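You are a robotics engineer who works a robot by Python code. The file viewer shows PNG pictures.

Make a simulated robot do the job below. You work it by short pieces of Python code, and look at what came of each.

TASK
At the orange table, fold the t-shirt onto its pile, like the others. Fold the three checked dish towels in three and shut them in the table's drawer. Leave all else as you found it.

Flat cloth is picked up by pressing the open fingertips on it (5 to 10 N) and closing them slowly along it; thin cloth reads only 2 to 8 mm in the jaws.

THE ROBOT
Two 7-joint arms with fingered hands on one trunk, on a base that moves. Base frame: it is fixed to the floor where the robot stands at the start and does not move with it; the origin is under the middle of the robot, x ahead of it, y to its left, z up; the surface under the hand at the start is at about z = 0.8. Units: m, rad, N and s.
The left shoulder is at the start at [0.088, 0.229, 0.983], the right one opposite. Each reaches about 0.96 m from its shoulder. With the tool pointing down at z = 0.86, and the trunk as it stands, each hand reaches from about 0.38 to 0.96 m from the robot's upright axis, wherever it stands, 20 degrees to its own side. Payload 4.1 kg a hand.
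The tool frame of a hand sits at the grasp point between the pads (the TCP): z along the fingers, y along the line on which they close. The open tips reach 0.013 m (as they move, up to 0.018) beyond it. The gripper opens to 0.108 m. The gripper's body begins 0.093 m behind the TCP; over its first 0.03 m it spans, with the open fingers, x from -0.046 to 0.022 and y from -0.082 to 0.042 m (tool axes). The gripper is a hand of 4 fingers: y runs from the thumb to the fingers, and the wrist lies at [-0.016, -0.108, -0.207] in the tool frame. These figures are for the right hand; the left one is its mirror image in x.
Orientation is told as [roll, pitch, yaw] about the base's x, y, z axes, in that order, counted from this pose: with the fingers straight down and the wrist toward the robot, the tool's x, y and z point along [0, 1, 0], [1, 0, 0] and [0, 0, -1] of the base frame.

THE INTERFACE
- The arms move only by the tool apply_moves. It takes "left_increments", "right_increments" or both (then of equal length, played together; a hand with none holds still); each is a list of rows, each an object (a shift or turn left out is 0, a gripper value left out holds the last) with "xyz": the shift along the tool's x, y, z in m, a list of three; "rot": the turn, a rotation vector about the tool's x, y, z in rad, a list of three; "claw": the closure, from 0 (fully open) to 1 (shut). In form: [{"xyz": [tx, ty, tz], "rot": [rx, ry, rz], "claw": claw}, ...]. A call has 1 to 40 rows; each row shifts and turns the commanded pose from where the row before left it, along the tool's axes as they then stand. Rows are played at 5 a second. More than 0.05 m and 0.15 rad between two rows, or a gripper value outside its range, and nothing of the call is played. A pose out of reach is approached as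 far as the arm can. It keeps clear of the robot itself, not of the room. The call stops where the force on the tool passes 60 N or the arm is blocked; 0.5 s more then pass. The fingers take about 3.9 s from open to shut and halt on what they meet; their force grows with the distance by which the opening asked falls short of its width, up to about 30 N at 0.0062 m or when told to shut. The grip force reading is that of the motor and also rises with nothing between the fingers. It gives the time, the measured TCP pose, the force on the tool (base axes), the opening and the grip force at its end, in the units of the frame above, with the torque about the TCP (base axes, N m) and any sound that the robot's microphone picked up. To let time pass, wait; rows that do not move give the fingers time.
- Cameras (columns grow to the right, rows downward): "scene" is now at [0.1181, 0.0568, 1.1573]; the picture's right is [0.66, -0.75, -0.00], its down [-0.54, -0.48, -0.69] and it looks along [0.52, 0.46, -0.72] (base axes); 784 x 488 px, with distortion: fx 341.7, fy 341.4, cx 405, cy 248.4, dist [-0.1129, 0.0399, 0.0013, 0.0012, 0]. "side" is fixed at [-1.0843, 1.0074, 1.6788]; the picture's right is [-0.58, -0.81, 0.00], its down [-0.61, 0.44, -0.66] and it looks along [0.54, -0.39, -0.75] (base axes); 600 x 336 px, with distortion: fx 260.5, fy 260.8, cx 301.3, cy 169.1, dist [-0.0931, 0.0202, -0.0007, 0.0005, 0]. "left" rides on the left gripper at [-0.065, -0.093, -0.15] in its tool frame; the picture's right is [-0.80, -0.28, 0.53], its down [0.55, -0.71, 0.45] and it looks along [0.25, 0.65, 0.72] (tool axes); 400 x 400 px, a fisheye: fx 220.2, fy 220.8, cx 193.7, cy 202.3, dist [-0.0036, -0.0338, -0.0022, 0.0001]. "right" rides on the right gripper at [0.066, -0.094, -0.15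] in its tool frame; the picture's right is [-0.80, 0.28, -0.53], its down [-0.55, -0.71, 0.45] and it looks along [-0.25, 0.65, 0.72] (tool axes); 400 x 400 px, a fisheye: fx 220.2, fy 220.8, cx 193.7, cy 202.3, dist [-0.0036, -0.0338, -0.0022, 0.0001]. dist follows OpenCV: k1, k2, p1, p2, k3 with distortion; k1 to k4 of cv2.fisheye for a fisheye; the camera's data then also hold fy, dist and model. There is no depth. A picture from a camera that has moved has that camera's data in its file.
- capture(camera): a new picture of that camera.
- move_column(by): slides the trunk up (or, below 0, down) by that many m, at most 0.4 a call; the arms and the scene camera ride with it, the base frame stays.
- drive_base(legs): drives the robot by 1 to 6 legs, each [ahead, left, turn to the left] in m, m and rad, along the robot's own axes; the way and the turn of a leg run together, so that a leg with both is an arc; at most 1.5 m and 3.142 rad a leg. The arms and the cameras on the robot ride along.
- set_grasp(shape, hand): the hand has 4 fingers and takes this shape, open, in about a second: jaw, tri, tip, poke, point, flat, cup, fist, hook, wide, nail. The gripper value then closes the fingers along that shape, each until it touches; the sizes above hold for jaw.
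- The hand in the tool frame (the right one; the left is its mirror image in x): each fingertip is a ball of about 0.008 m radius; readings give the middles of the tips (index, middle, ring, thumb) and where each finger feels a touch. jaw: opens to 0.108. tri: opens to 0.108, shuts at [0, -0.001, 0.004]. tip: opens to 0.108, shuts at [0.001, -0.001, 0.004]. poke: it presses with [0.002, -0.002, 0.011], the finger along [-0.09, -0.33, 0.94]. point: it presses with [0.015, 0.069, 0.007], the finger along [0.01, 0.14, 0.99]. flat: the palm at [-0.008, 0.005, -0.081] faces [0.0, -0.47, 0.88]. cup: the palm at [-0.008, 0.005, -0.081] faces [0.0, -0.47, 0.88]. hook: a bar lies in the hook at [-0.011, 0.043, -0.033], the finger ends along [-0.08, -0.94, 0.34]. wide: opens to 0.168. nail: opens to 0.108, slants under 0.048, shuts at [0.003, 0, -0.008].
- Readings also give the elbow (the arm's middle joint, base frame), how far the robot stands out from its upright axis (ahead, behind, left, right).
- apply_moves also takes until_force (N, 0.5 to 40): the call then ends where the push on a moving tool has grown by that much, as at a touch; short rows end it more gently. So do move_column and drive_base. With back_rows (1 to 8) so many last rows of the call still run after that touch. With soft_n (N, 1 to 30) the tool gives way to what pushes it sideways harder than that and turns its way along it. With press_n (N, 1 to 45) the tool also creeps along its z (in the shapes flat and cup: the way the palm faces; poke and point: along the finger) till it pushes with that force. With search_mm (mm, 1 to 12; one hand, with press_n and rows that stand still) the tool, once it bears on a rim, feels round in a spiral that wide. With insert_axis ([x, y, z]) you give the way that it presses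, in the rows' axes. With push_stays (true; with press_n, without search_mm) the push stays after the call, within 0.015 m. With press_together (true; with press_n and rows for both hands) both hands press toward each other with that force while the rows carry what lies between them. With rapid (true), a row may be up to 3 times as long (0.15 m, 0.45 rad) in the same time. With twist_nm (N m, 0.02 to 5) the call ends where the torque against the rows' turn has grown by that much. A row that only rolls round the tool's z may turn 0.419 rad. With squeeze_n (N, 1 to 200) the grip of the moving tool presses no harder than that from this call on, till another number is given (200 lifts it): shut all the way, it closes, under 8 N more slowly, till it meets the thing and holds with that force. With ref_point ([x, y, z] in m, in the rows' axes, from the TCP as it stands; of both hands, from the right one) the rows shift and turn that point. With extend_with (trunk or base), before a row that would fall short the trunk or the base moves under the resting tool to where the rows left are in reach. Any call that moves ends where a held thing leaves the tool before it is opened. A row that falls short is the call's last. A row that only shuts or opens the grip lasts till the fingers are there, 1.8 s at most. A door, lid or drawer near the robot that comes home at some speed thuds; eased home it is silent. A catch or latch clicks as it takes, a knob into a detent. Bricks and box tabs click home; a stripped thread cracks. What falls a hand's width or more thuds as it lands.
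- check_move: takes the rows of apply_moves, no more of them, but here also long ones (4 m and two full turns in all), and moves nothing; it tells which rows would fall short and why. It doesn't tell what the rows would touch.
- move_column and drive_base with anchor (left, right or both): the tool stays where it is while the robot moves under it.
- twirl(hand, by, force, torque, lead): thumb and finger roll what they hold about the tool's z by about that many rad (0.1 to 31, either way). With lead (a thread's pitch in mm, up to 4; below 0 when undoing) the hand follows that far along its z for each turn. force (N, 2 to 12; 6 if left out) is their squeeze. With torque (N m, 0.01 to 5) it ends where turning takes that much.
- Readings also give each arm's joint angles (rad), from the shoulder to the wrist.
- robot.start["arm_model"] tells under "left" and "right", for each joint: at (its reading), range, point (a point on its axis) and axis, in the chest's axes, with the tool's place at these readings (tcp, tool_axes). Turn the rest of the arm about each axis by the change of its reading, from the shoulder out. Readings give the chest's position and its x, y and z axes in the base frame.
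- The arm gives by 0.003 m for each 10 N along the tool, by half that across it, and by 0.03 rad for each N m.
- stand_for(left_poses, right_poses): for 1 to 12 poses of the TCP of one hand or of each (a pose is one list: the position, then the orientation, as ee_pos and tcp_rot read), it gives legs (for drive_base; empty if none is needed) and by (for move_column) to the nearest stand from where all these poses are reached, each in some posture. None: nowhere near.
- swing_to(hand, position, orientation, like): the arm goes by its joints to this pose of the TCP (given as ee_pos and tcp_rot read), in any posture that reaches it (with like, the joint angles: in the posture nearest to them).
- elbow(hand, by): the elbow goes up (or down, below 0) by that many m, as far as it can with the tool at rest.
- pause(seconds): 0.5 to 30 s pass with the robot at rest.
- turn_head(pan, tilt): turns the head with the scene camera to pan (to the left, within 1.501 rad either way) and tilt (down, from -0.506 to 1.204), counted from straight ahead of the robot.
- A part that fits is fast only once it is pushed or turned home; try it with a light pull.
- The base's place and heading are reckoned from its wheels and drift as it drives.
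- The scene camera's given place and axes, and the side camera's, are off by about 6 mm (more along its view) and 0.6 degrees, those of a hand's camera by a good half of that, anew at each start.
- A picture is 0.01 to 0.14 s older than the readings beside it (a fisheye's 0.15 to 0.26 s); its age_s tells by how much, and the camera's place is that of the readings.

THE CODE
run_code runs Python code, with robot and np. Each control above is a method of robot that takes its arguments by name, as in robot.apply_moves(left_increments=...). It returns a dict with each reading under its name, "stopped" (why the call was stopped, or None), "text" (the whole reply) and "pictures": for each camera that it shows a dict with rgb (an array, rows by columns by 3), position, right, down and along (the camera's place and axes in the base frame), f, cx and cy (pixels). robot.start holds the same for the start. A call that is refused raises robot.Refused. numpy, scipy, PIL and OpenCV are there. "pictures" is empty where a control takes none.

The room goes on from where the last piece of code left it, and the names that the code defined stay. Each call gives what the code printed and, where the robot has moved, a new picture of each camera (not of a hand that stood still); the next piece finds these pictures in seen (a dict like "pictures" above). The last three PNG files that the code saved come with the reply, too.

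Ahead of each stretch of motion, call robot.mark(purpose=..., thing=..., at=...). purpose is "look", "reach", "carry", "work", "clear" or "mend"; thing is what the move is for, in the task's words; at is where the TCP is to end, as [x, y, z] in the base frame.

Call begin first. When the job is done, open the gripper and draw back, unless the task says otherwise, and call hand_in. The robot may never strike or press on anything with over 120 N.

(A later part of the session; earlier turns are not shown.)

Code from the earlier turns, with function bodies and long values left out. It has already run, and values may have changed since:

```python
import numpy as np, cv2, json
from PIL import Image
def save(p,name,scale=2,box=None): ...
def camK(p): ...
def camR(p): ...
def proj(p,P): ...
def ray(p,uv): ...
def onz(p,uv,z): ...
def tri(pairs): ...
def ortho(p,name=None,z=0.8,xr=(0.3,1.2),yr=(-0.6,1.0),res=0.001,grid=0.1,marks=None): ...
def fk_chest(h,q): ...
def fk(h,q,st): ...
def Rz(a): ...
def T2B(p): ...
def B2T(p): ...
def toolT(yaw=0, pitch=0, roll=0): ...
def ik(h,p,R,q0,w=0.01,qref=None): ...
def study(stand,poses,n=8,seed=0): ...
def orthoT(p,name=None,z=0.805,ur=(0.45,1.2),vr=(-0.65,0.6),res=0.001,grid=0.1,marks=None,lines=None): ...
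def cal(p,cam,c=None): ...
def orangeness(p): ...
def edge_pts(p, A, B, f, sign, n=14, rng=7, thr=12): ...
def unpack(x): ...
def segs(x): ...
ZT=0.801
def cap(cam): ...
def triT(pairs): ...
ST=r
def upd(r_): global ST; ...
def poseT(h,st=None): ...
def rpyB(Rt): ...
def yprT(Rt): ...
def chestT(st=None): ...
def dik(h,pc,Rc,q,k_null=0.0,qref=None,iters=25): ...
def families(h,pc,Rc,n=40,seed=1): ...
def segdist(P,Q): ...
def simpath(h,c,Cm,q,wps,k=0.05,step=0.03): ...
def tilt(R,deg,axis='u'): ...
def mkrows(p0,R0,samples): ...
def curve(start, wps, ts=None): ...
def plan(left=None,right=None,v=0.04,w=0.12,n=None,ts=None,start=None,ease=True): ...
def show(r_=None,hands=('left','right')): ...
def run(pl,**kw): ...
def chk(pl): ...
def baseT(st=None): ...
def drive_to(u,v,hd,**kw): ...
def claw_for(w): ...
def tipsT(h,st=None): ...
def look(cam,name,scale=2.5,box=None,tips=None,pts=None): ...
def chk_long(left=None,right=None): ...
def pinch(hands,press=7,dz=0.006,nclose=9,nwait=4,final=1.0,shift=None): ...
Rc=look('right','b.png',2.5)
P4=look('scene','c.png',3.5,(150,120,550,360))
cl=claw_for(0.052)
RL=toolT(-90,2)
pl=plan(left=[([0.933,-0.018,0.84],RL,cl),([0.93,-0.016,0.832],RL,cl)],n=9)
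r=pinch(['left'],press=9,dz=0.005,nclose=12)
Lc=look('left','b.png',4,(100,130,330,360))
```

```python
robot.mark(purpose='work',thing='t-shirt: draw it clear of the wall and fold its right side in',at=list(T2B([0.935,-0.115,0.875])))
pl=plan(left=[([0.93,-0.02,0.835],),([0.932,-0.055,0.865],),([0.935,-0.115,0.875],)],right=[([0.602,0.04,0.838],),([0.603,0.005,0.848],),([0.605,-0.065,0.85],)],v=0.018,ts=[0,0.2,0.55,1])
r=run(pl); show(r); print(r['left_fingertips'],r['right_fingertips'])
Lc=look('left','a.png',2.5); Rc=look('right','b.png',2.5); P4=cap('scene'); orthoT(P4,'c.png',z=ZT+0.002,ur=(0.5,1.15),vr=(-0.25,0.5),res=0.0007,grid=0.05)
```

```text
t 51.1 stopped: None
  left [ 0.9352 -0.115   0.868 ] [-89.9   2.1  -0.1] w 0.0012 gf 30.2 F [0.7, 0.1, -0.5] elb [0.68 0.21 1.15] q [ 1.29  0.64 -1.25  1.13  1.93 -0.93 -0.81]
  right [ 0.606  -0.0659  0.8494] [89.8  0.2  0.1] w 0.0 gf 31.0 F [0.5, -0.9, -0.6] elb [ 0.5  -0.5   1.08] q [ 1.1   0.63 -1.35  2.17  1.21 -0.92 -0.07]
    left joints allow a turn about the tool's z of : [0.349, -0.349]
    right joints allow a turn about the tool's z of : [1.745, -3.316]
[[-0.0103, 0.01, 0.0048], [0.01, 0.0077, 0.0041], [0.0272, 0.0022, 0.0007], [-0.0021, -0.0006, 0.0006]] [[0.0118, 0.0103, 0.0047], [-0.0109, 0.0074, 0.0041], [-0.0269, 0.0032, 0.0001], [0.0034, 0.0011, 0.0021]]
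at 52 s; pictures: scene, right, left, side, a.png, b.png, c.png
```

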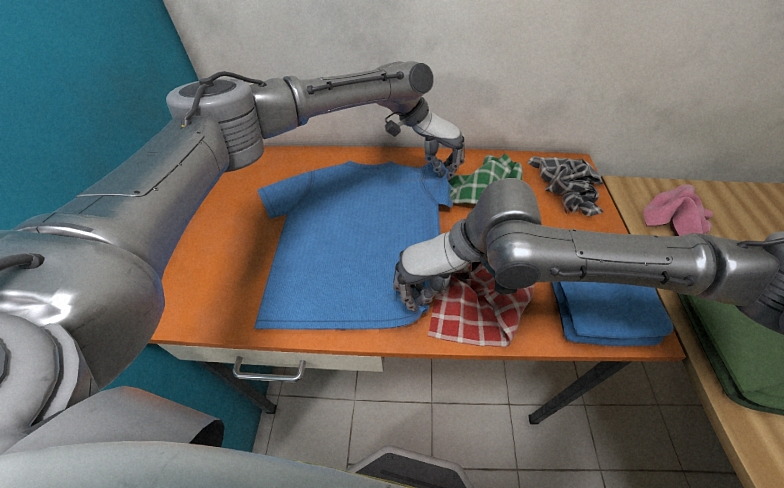

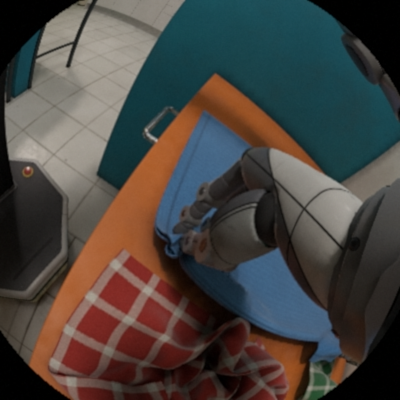

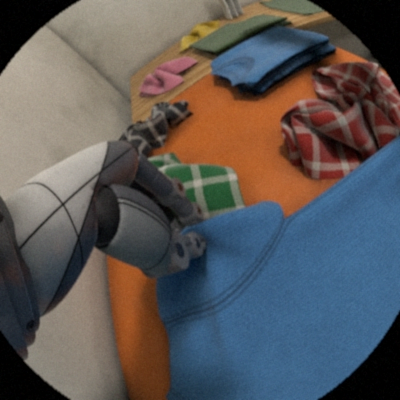

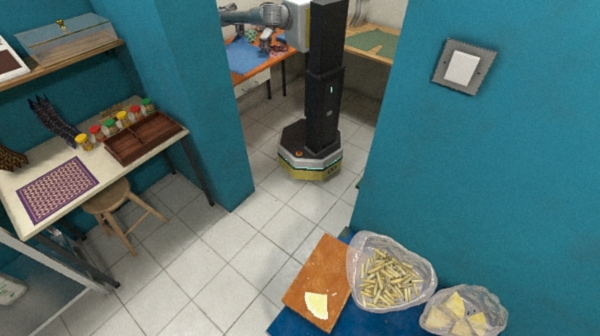

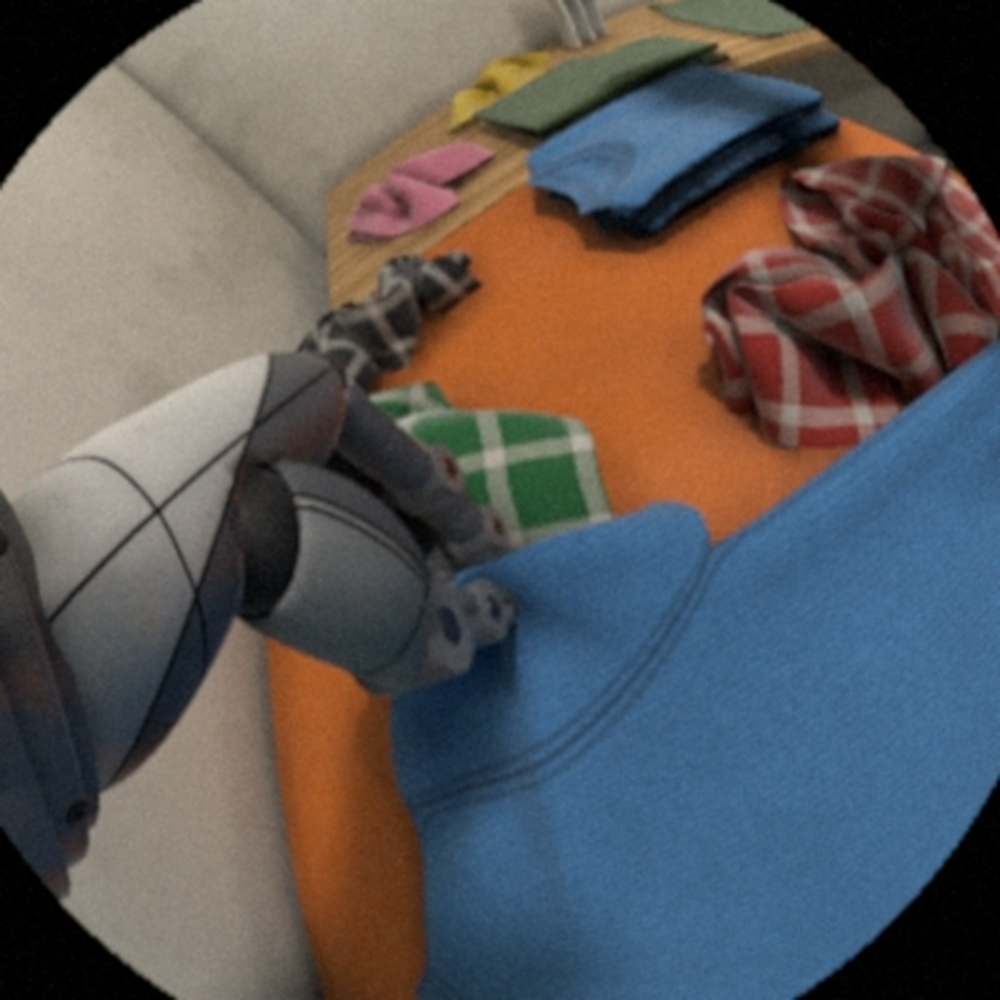

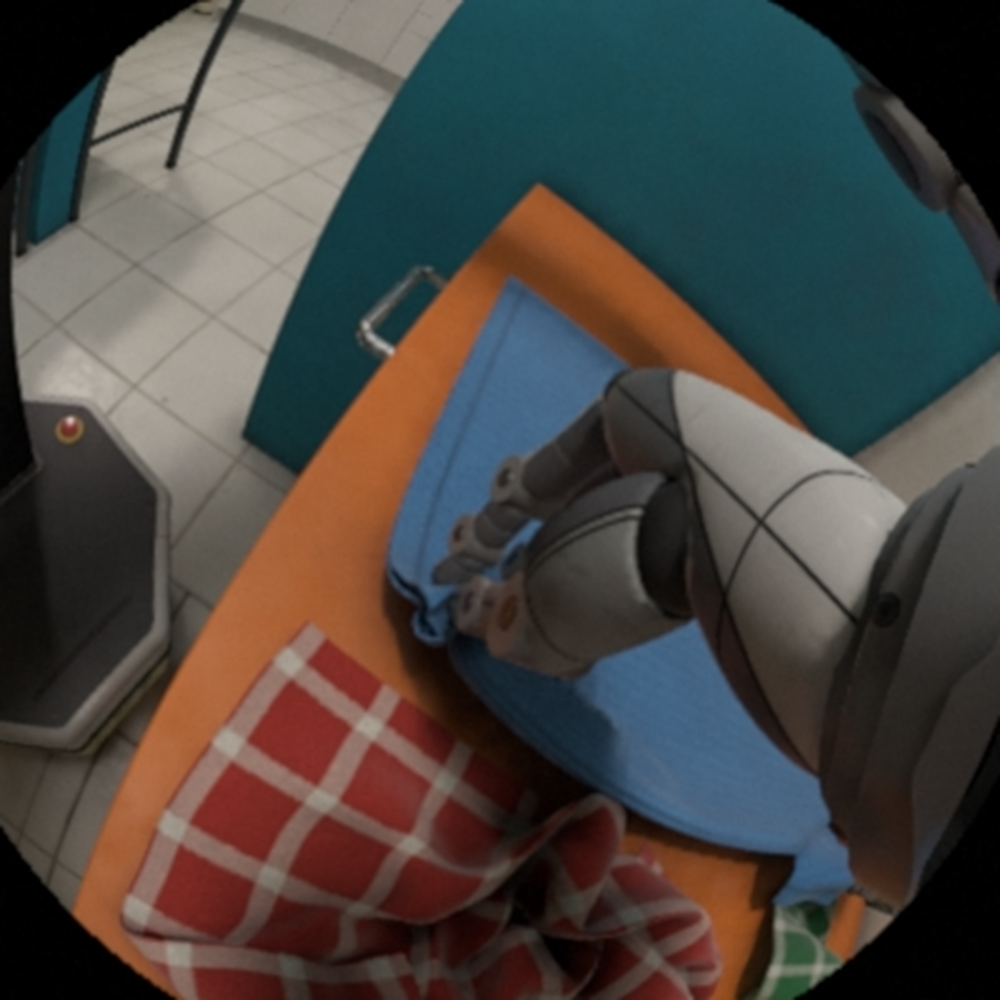

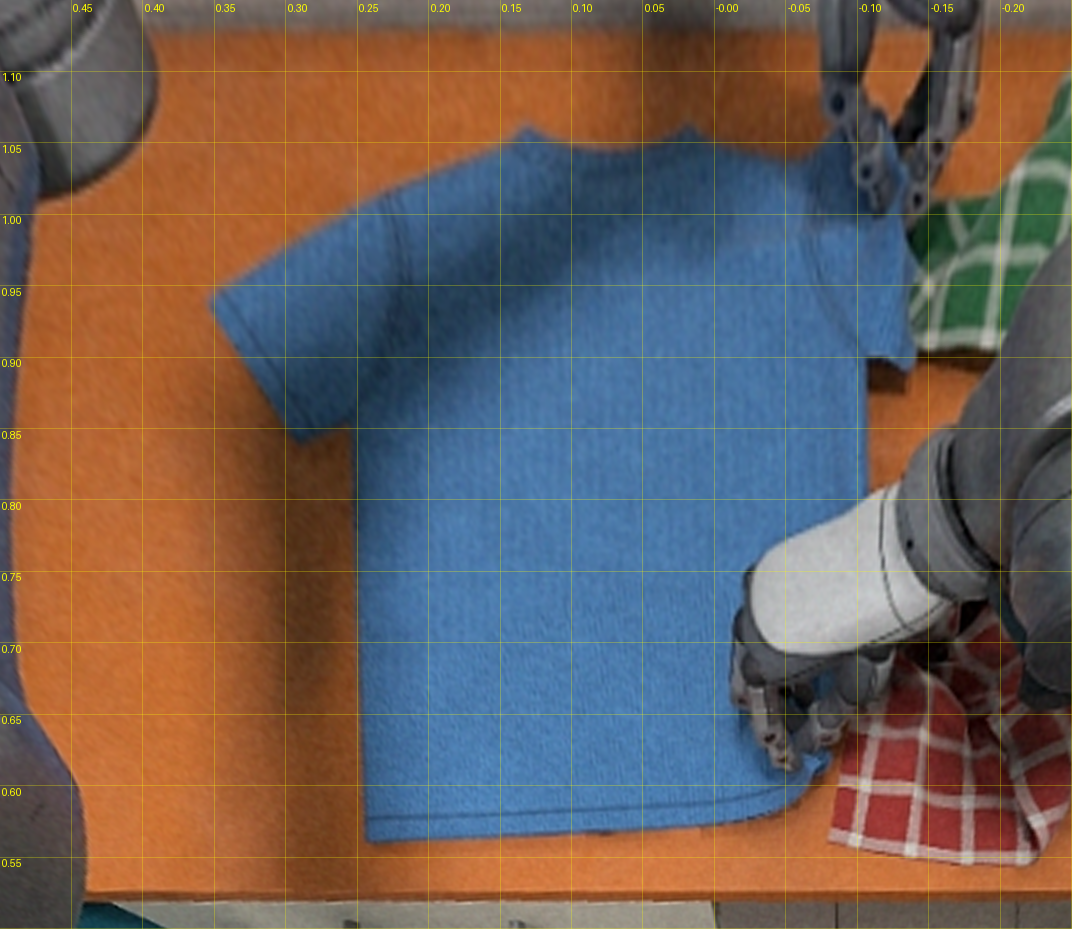

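```python
robot.mark(purpose='work',thing='t-shirt: fold its right side in',at=list(T2B([0.93,0.062,0.838])))
Ll,Rr=toolT(-90),toolT(90)
pl=plan(left=[([0.935,-0.07,0.888],tilt(Ll,-4)),([0.933,-0.02,0.892],tilt(Ll,-12)),([0.931,0.03,0.872],tilt(Ll,-22)),([0.929,0.062,0.838],tilt(Ll,-30))],
        right=[([0.603,-0.052,0.851],tilt(Rr,-6)),([0.600,-0.034,0.85],tilt(Rr,-16)),([0.597,-0.014,0.844],tilt(Rr,-27)),([0.595,0.002,0.834],tilt(Rr,-36))],v=0.018,ts=[0,.25,.5,.75,1])
chk(pl); r=run(pl); show(r)
Lc=look('left','a.png',2.5); Rc=look('right','b.png',2.5); P4=cap('scene'); orthoT(P4,'c.png',z=ZT+0.004,ur=(0.5,1.15),vr=(-0.25,0.5),res=0.0007,grid=0.05)
```

```text
17 rows: every row is in reach
t 56.0 stopped: None
  left [0.9286 0.0629 0.838 ] [-90.1  29.8  -0.2] w 0.0008 gf 29.6 F [-1.5, -0.3, 0.3] elb [0.62 0.34 1.07] q [ 0.9   0.86 -0.8   1.    2.37 -1.15 -1.49]
  right [0.5952 0.0026 0.834 ] [ 89.6 -36.1  -0.4] w 0.0 gf 29.8 F [-0.4, 1.1, -2.3] elb [ 0.58 -0.3   1.13] q [ 1.41  0.15 -1.53  1.87  1.3  -1.4   0.23]
    left joints allow a turn about the tool's z of : [0.349, -1.571]
    right joints allow a turn about the tool's z of : [1.745, -1.396]
at 57 s; pictures: scene, right, left, side, a.png, b.png, c.png
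```

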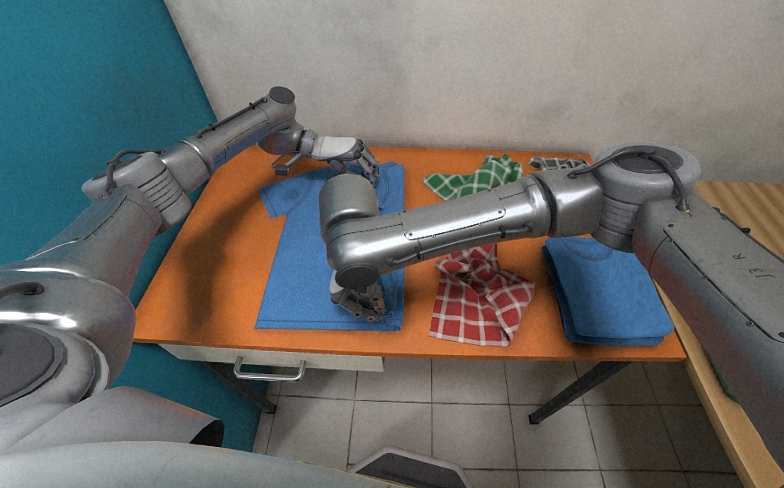

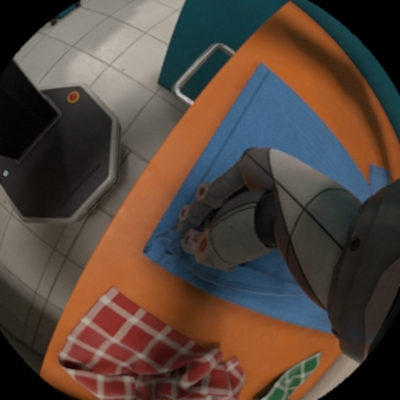

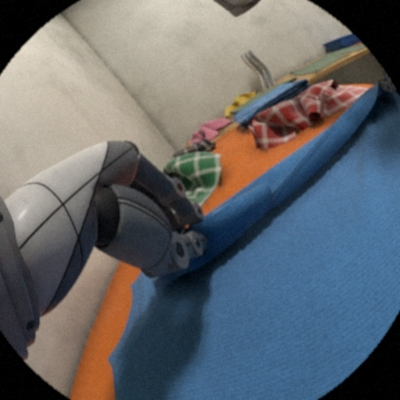

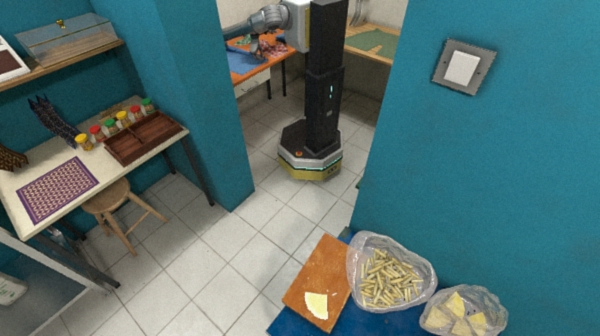

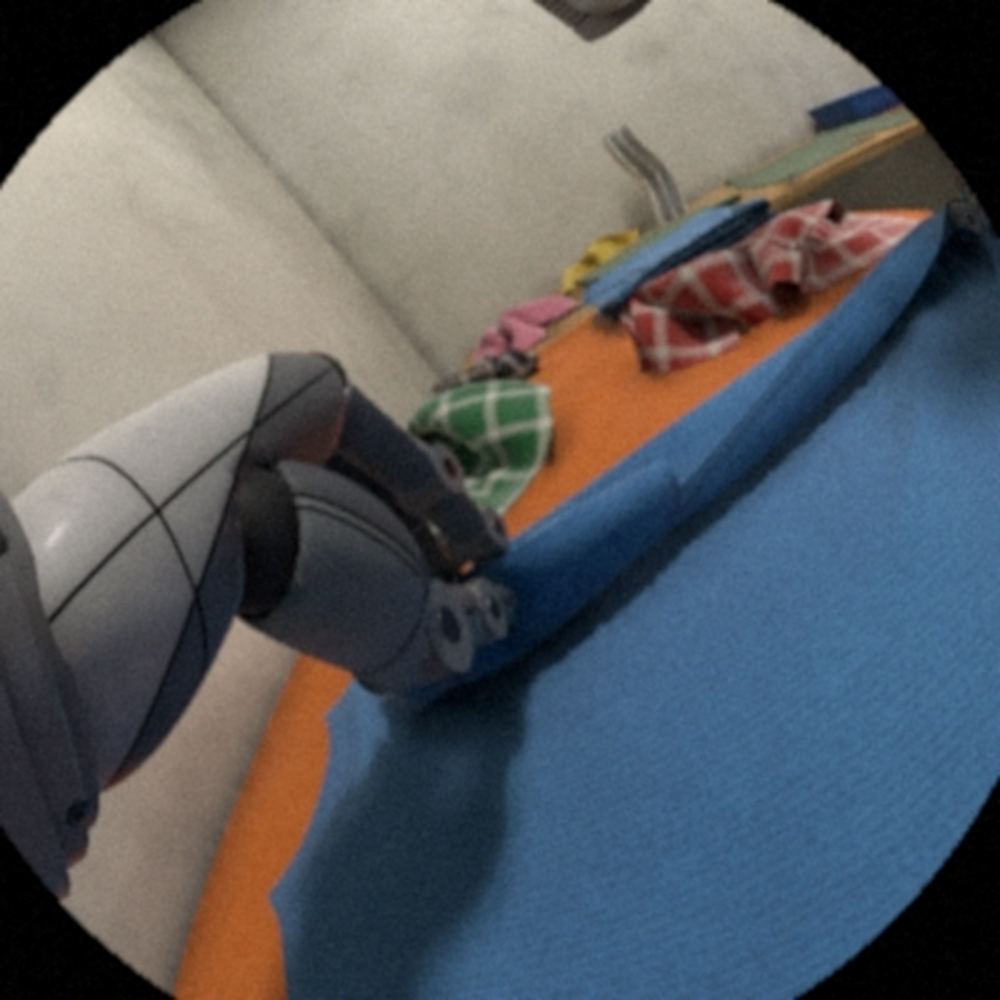

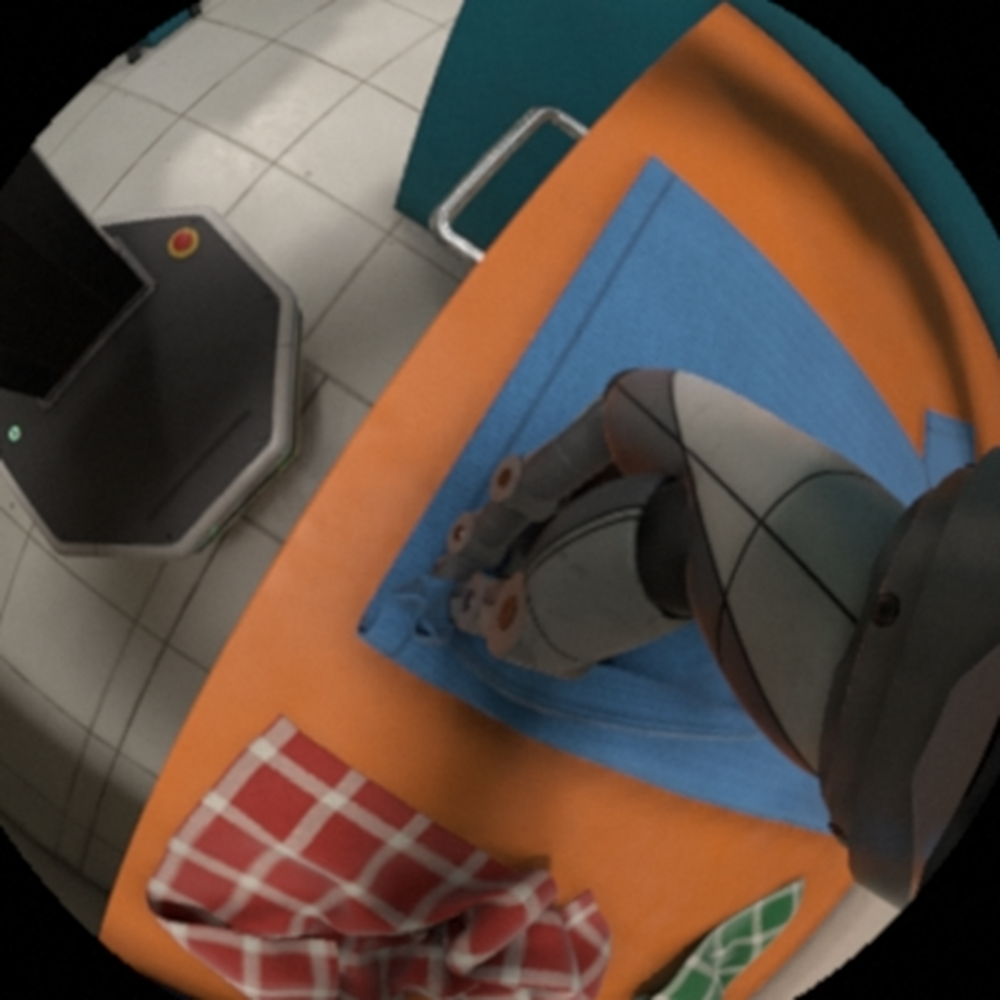

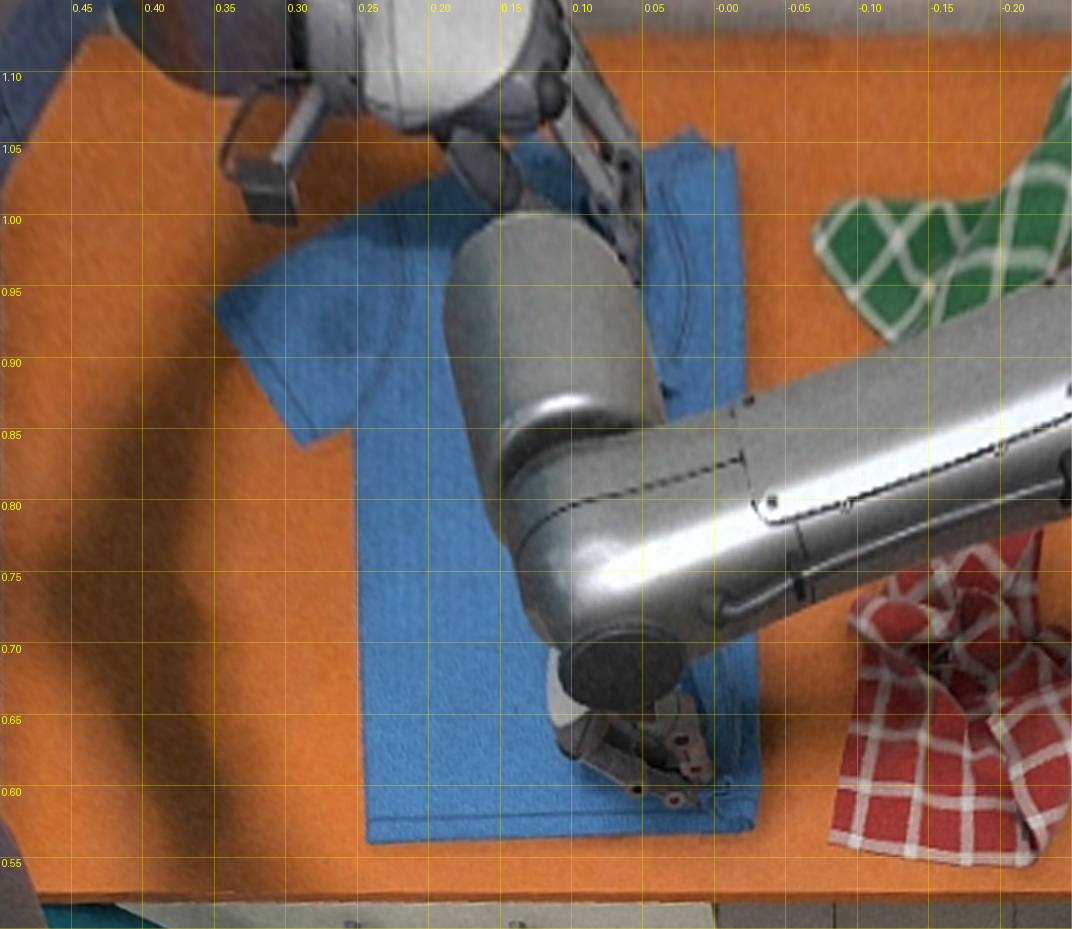

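```python
robot.mark(purpose='clear',thing='t-shirt',at=list(T2B([0.92,0.25,0.90])))
cl=claw_for(0.022)
pL,RLc=poseT('left'); pR,RRc=poseT('right')
pl=plan(left=[(pL+[0,0.002,0.002],None,cl),(pL+[0,0.008,0.004],None,cl)],right=[(pR+[0,0.002,0.002],None,cl),(pR+[0,0.008,0.004],None,cl)],n=6,ts=[0,0.7,1])
r=run(pl); 
cl=claw_for(0.05)
pl=plan(left=[(pL+[0,0.04,0.022],None,claw_for(0.03)),([0.925,0.17,0.90],tilt(Ll,-10),cl),([0.92,0.25,0.90],toolT(-80),cl)],right=[(pR+[0,0.04,0.022],None,claw_for(0.03)),([0.59,0.12,0.89],tilt(Rr,-12),cl),([0.585,0.2,0.89],toolT(90),cl)],ts=[0,.3,.68,1],v=0.03)
chk(pl); r=run(pl); show(r)
Lc=look('left','a.png',2.5); Rc=look('right','b.png',2.5); P4=cap('scene'); orthoT(P4,'c.png',z=ZT+0.004,ur=(0.5,1.15),vr=(-0.25,0.5),res=0.0007,grid=0.05)
```

```text
12 rows: every row is in reach
t 62.1 stopped: None
  left [0.9193 0.2502 0.8996] [-79.9   0.3   0.1] w 0.0476 gf 0.0 F [0.2, -0.2, 0.2] elb [0.58 0.44 1.18] q [ 1.01  1.25 -1.04  1.33  2.1  -1.09 -1.07]
  right [0.5839 0.2008 0.8899] [90.2 -0.2  0.4] w 0.0474 gf 0.0 F [-0.6, 0.3, -1.1] elb [ 0.57 -0.25  1.07] q [ 1.28 -0.02 -1.34  1.76  1.09 -1.03  0.22]
    left joints allow a turn about the tool's z of : [1.222, -0.698]
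    right joints allow a turn about the tool's z of : [1.222, -1.047]
at 62 s; pictures: scene, right, left, side, a.png, b.png, c.png
```

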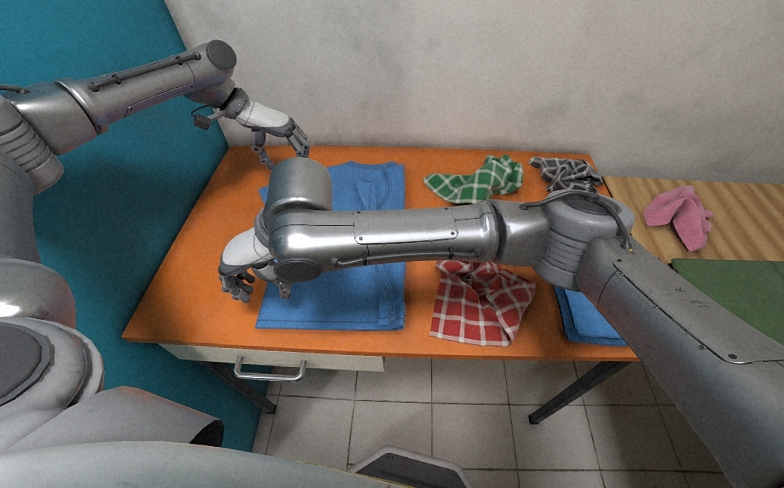

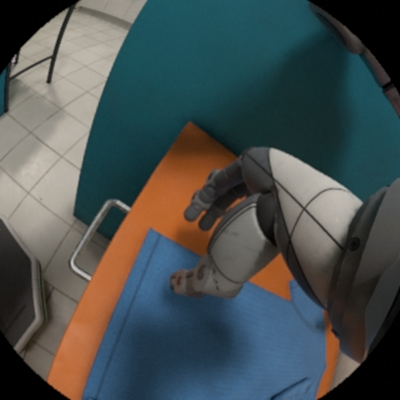

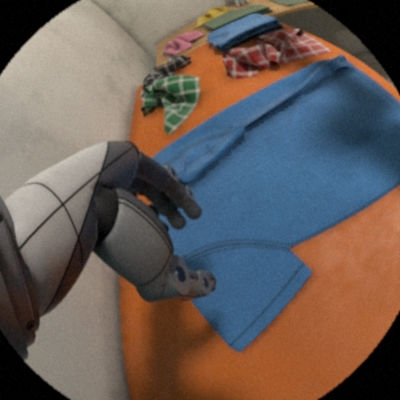

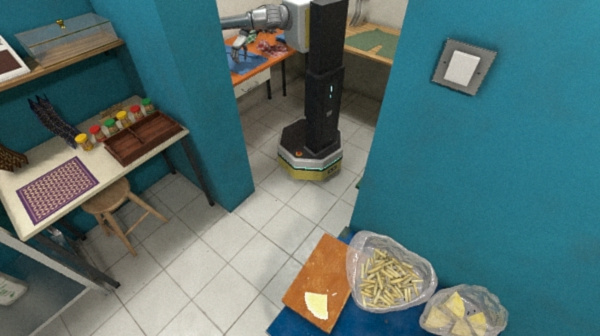

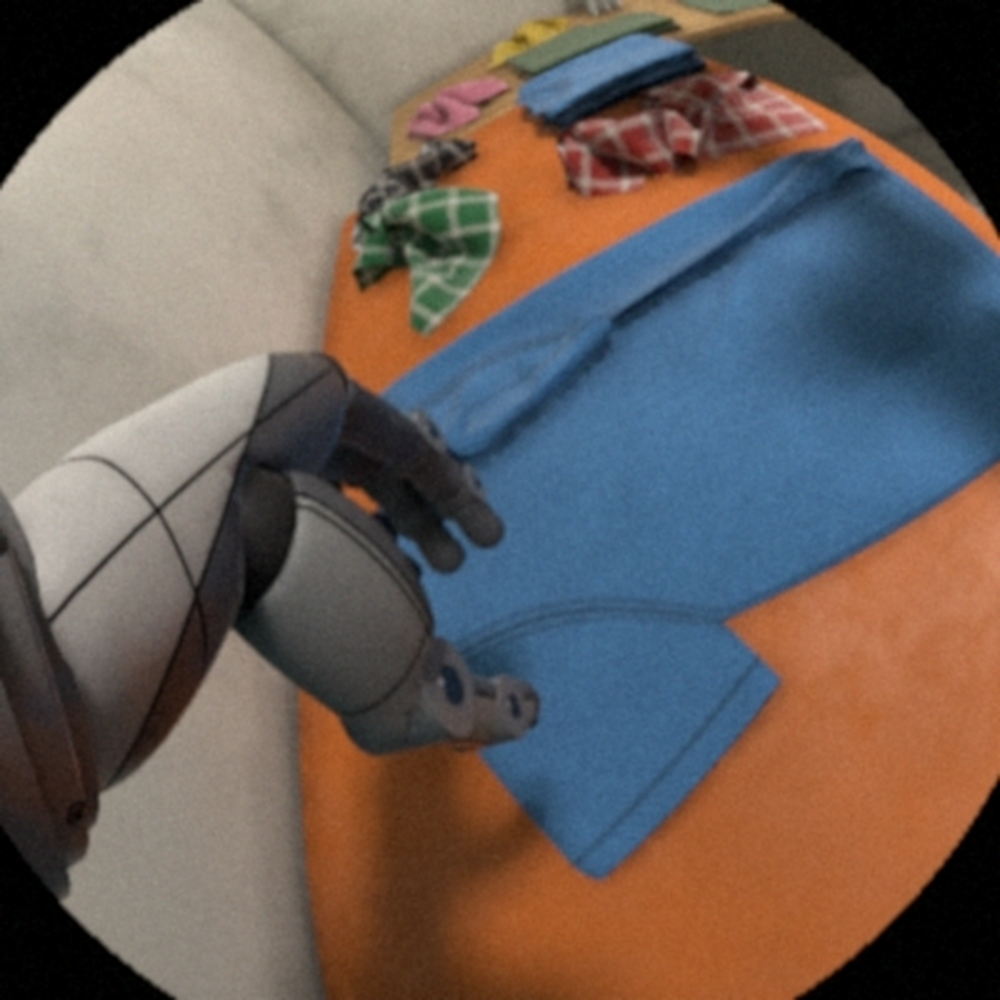

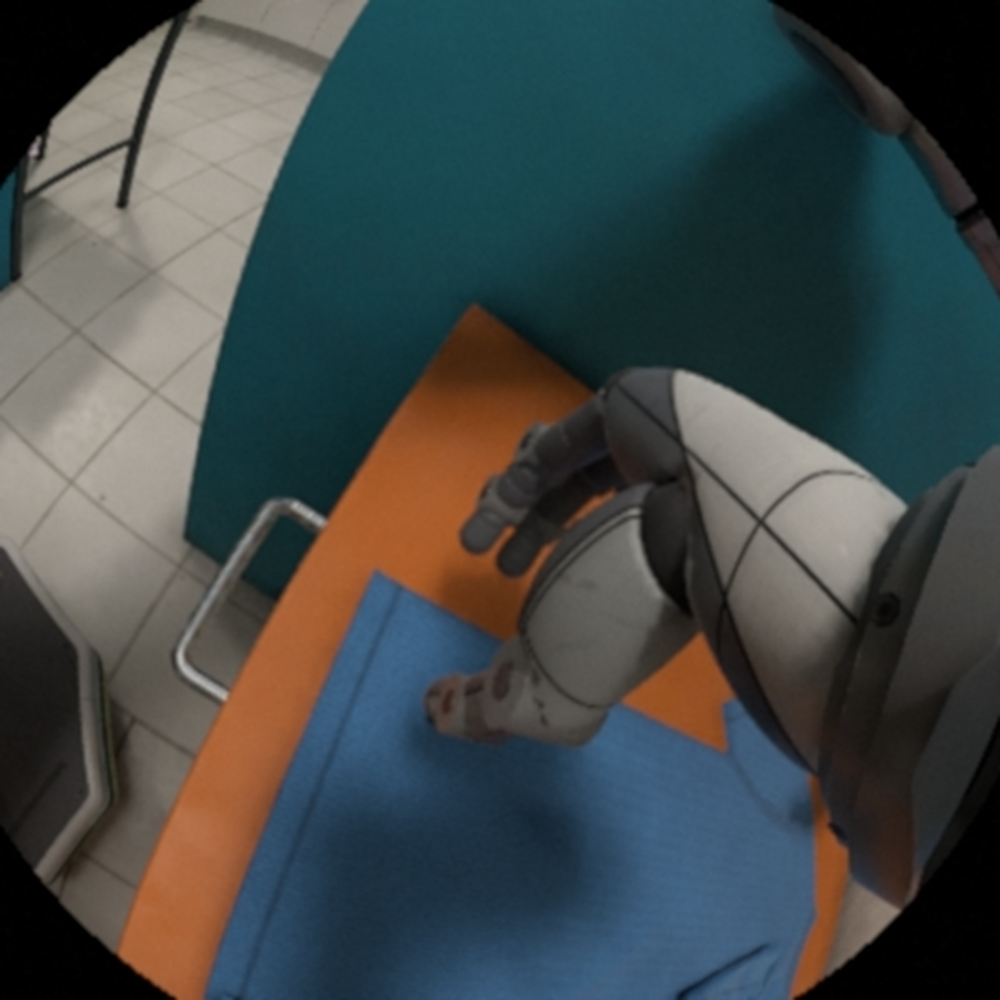

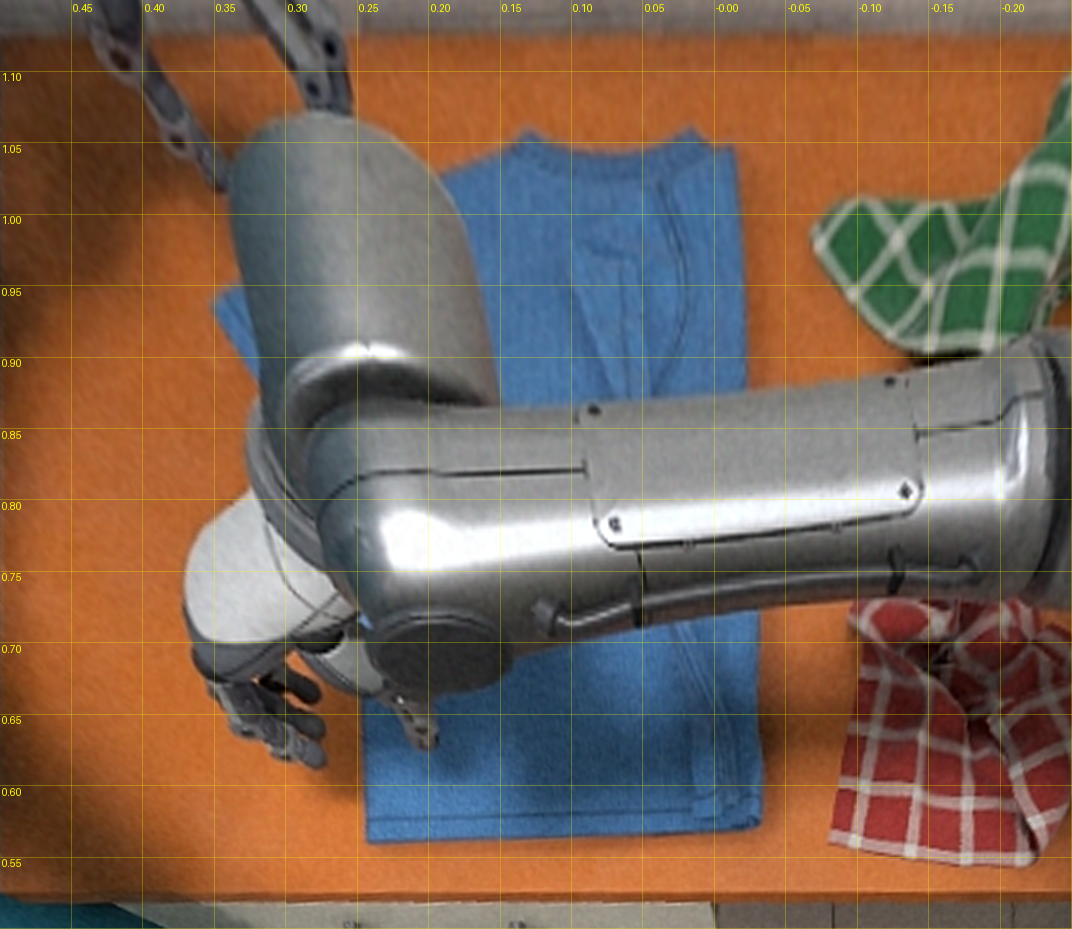

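```python
def avg(cam,n=6):
    ps=[cap(cam) for _ in range(n)]; p=dict(ps[0]); p['rgb']=np.mean([a['rgb'].astype(float) for a in ps],0).astype(np.uint8); return p
def enh(name,lo=None,hi=None):
    a=np.array(Image.open(name).convert('RGB')); l=cv2.cvtColor(a,cv2.COLOR_RGB2LAB)
    l[...,0]=cv2.createCLAHE(3.0,(3,3)).apply(l[...,0]); Image.fromarray(cv2.cvtColor(l,cv2.COLOR_LAB2RGB)).save(name)
P4=avg('scene'); Lc=avg('left'); Rc=avg('right')
print(np.abs(cap('scene')['rgb'].astype(float)-cap('scene')['rgb']).mean())
save(P4,'a.png',6,(310,150,450,340)); enh('a.png')
orthoT(Lc,'b.png',z=ZT+0.004,ur=(0.52,1.1),vr=(-0.1,0.42),res=0.0006,grid=0.05); enh('b.png')
save(Rc,'c.png',5,(250,0,400,200))
c0,C0=chestT(); print(fk_chest('left',ST['left_joint angles'])[2]@C0.T+c0)
```

```text
3.003227981766477
[[0.2778 0.109  1.1892]
 [0.3108 0.1741 1.1988]
 [0.3871 0.2598 1.1925]
 [0.5884 0.4386 1.1752]
 [0.6958 0.4166 1.1635]
 [0.9156 0.3609 1.1066]
 [0.9217 0.3281 1.0629]]
at 62 s; pictures: a.png, b.png, c.png
```

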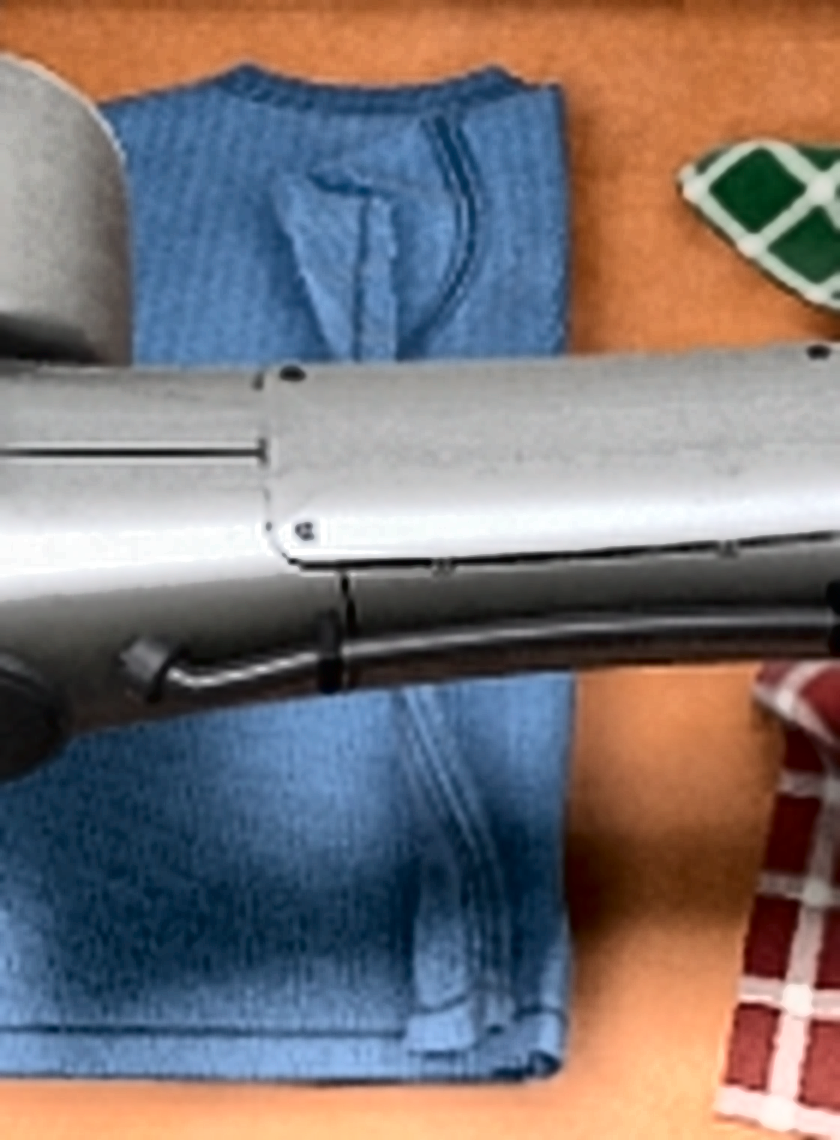

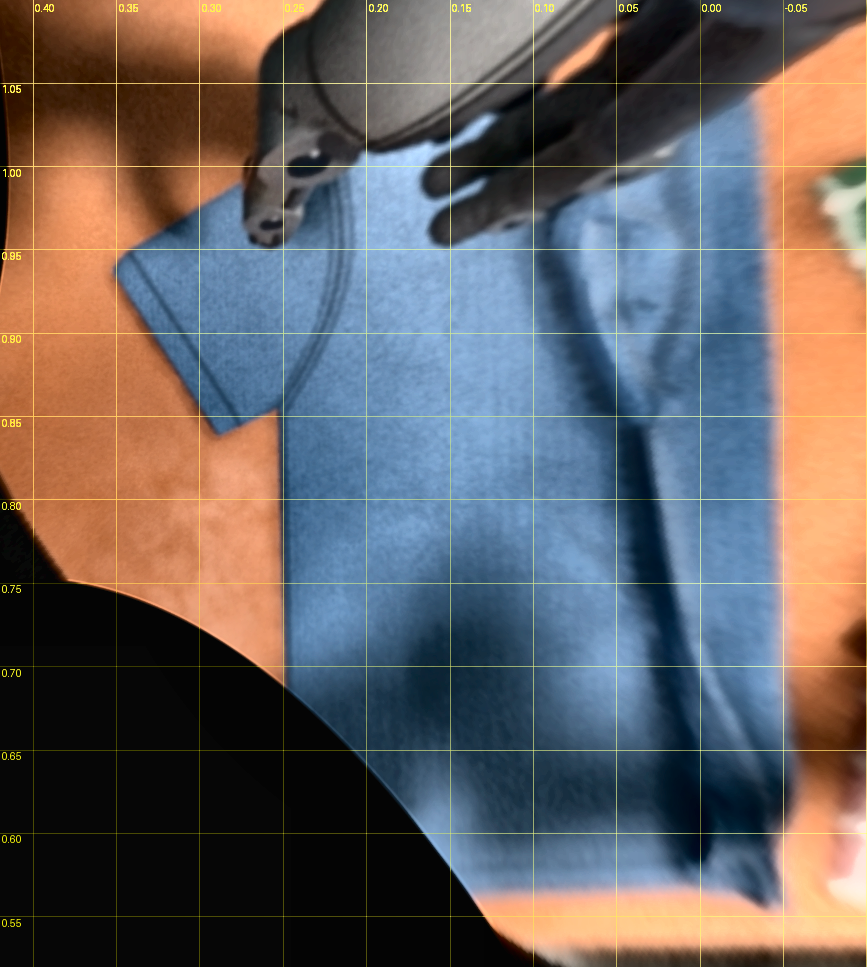

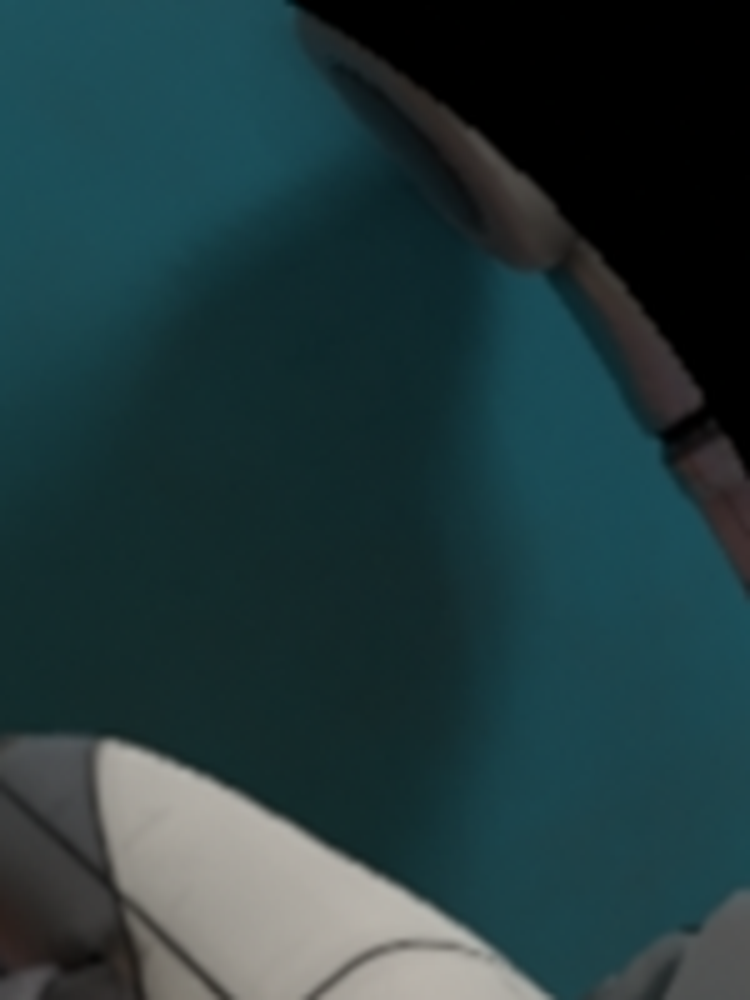

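```python
robot.mark(purpose='reach',thing='t-shirt left sleeve and hem corner',at=list(T2B([0.927,0.303,0.815])))
r=upd(robot.elbow(hand='left',by=0.15)); show(r,['left'])
pl=plan(left=[([0.927,0.298,0.86],toolT(-87,1),claw_for(0.047)),([0.927,0.303,0.823],toolT(-88,2),claw_for(0.047))],right=[([0.584,0.21,0.855],toolT(92,1),claw_for(0.043)),([0.583,0.2115,0.823],toolT(92,2),claw_for(0.043))],v=0.025)
if B2T(r['left_elbow'])[1]<0.41:
    r=run(pl); show(r)
    gl=tipsT('left'); gl[:,2]=ZT+.003; gr=tipsT('right'); gr[:,2]=ZT+.003
    Lc=look('left','a.png',4,(100,130,330,360),pts=gl); Rc=look('right','b.png',4,(70,130,300,360),pts=gr)
```

```text
t 63.8 stopped: None
  left [0.9199 0.2503 0.8999] [-79.9   0.3   0. ] w 0.0478 gf 0.0 F [-0.3, 0.3, -0.7] elb [0.62 0.38 1.29] q [ 1.59  1.19 -2.06  1.19  2.85 -0.89 -1.5 ]
    left hand out of reach, approached as far as the arm can : row 1
t 66.1 stopped: None
  left [0.9275 0.3031 0.8236] [-87.9   1.9   0. ] w 0.0468 gf 0.1 F [-0.3, 0.3, 1.2] elb [0.63 0.38 1.18] q [ 1.2   1.09 -1.57  0.82  2.61 -1.19 -1.68]
  right [0.5827 0.2112 0.8229] [92.   1.9  0.3] w 0.042 gf 0.0 F [1.8, -0.9, -1.6] elb [ 0.57 -0.24  1.09] q [ 1.34 -0.03 -1.56  1.66  1.09 -0.73  0.24]
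    left joints allow a turn about the tool's z of : [0.175, -1.222]
    right joints allow a turn about the tool's z of : [1.222, -0.873]
at 66 s; pictures: scene, right, left, side, a.png, b.png
```

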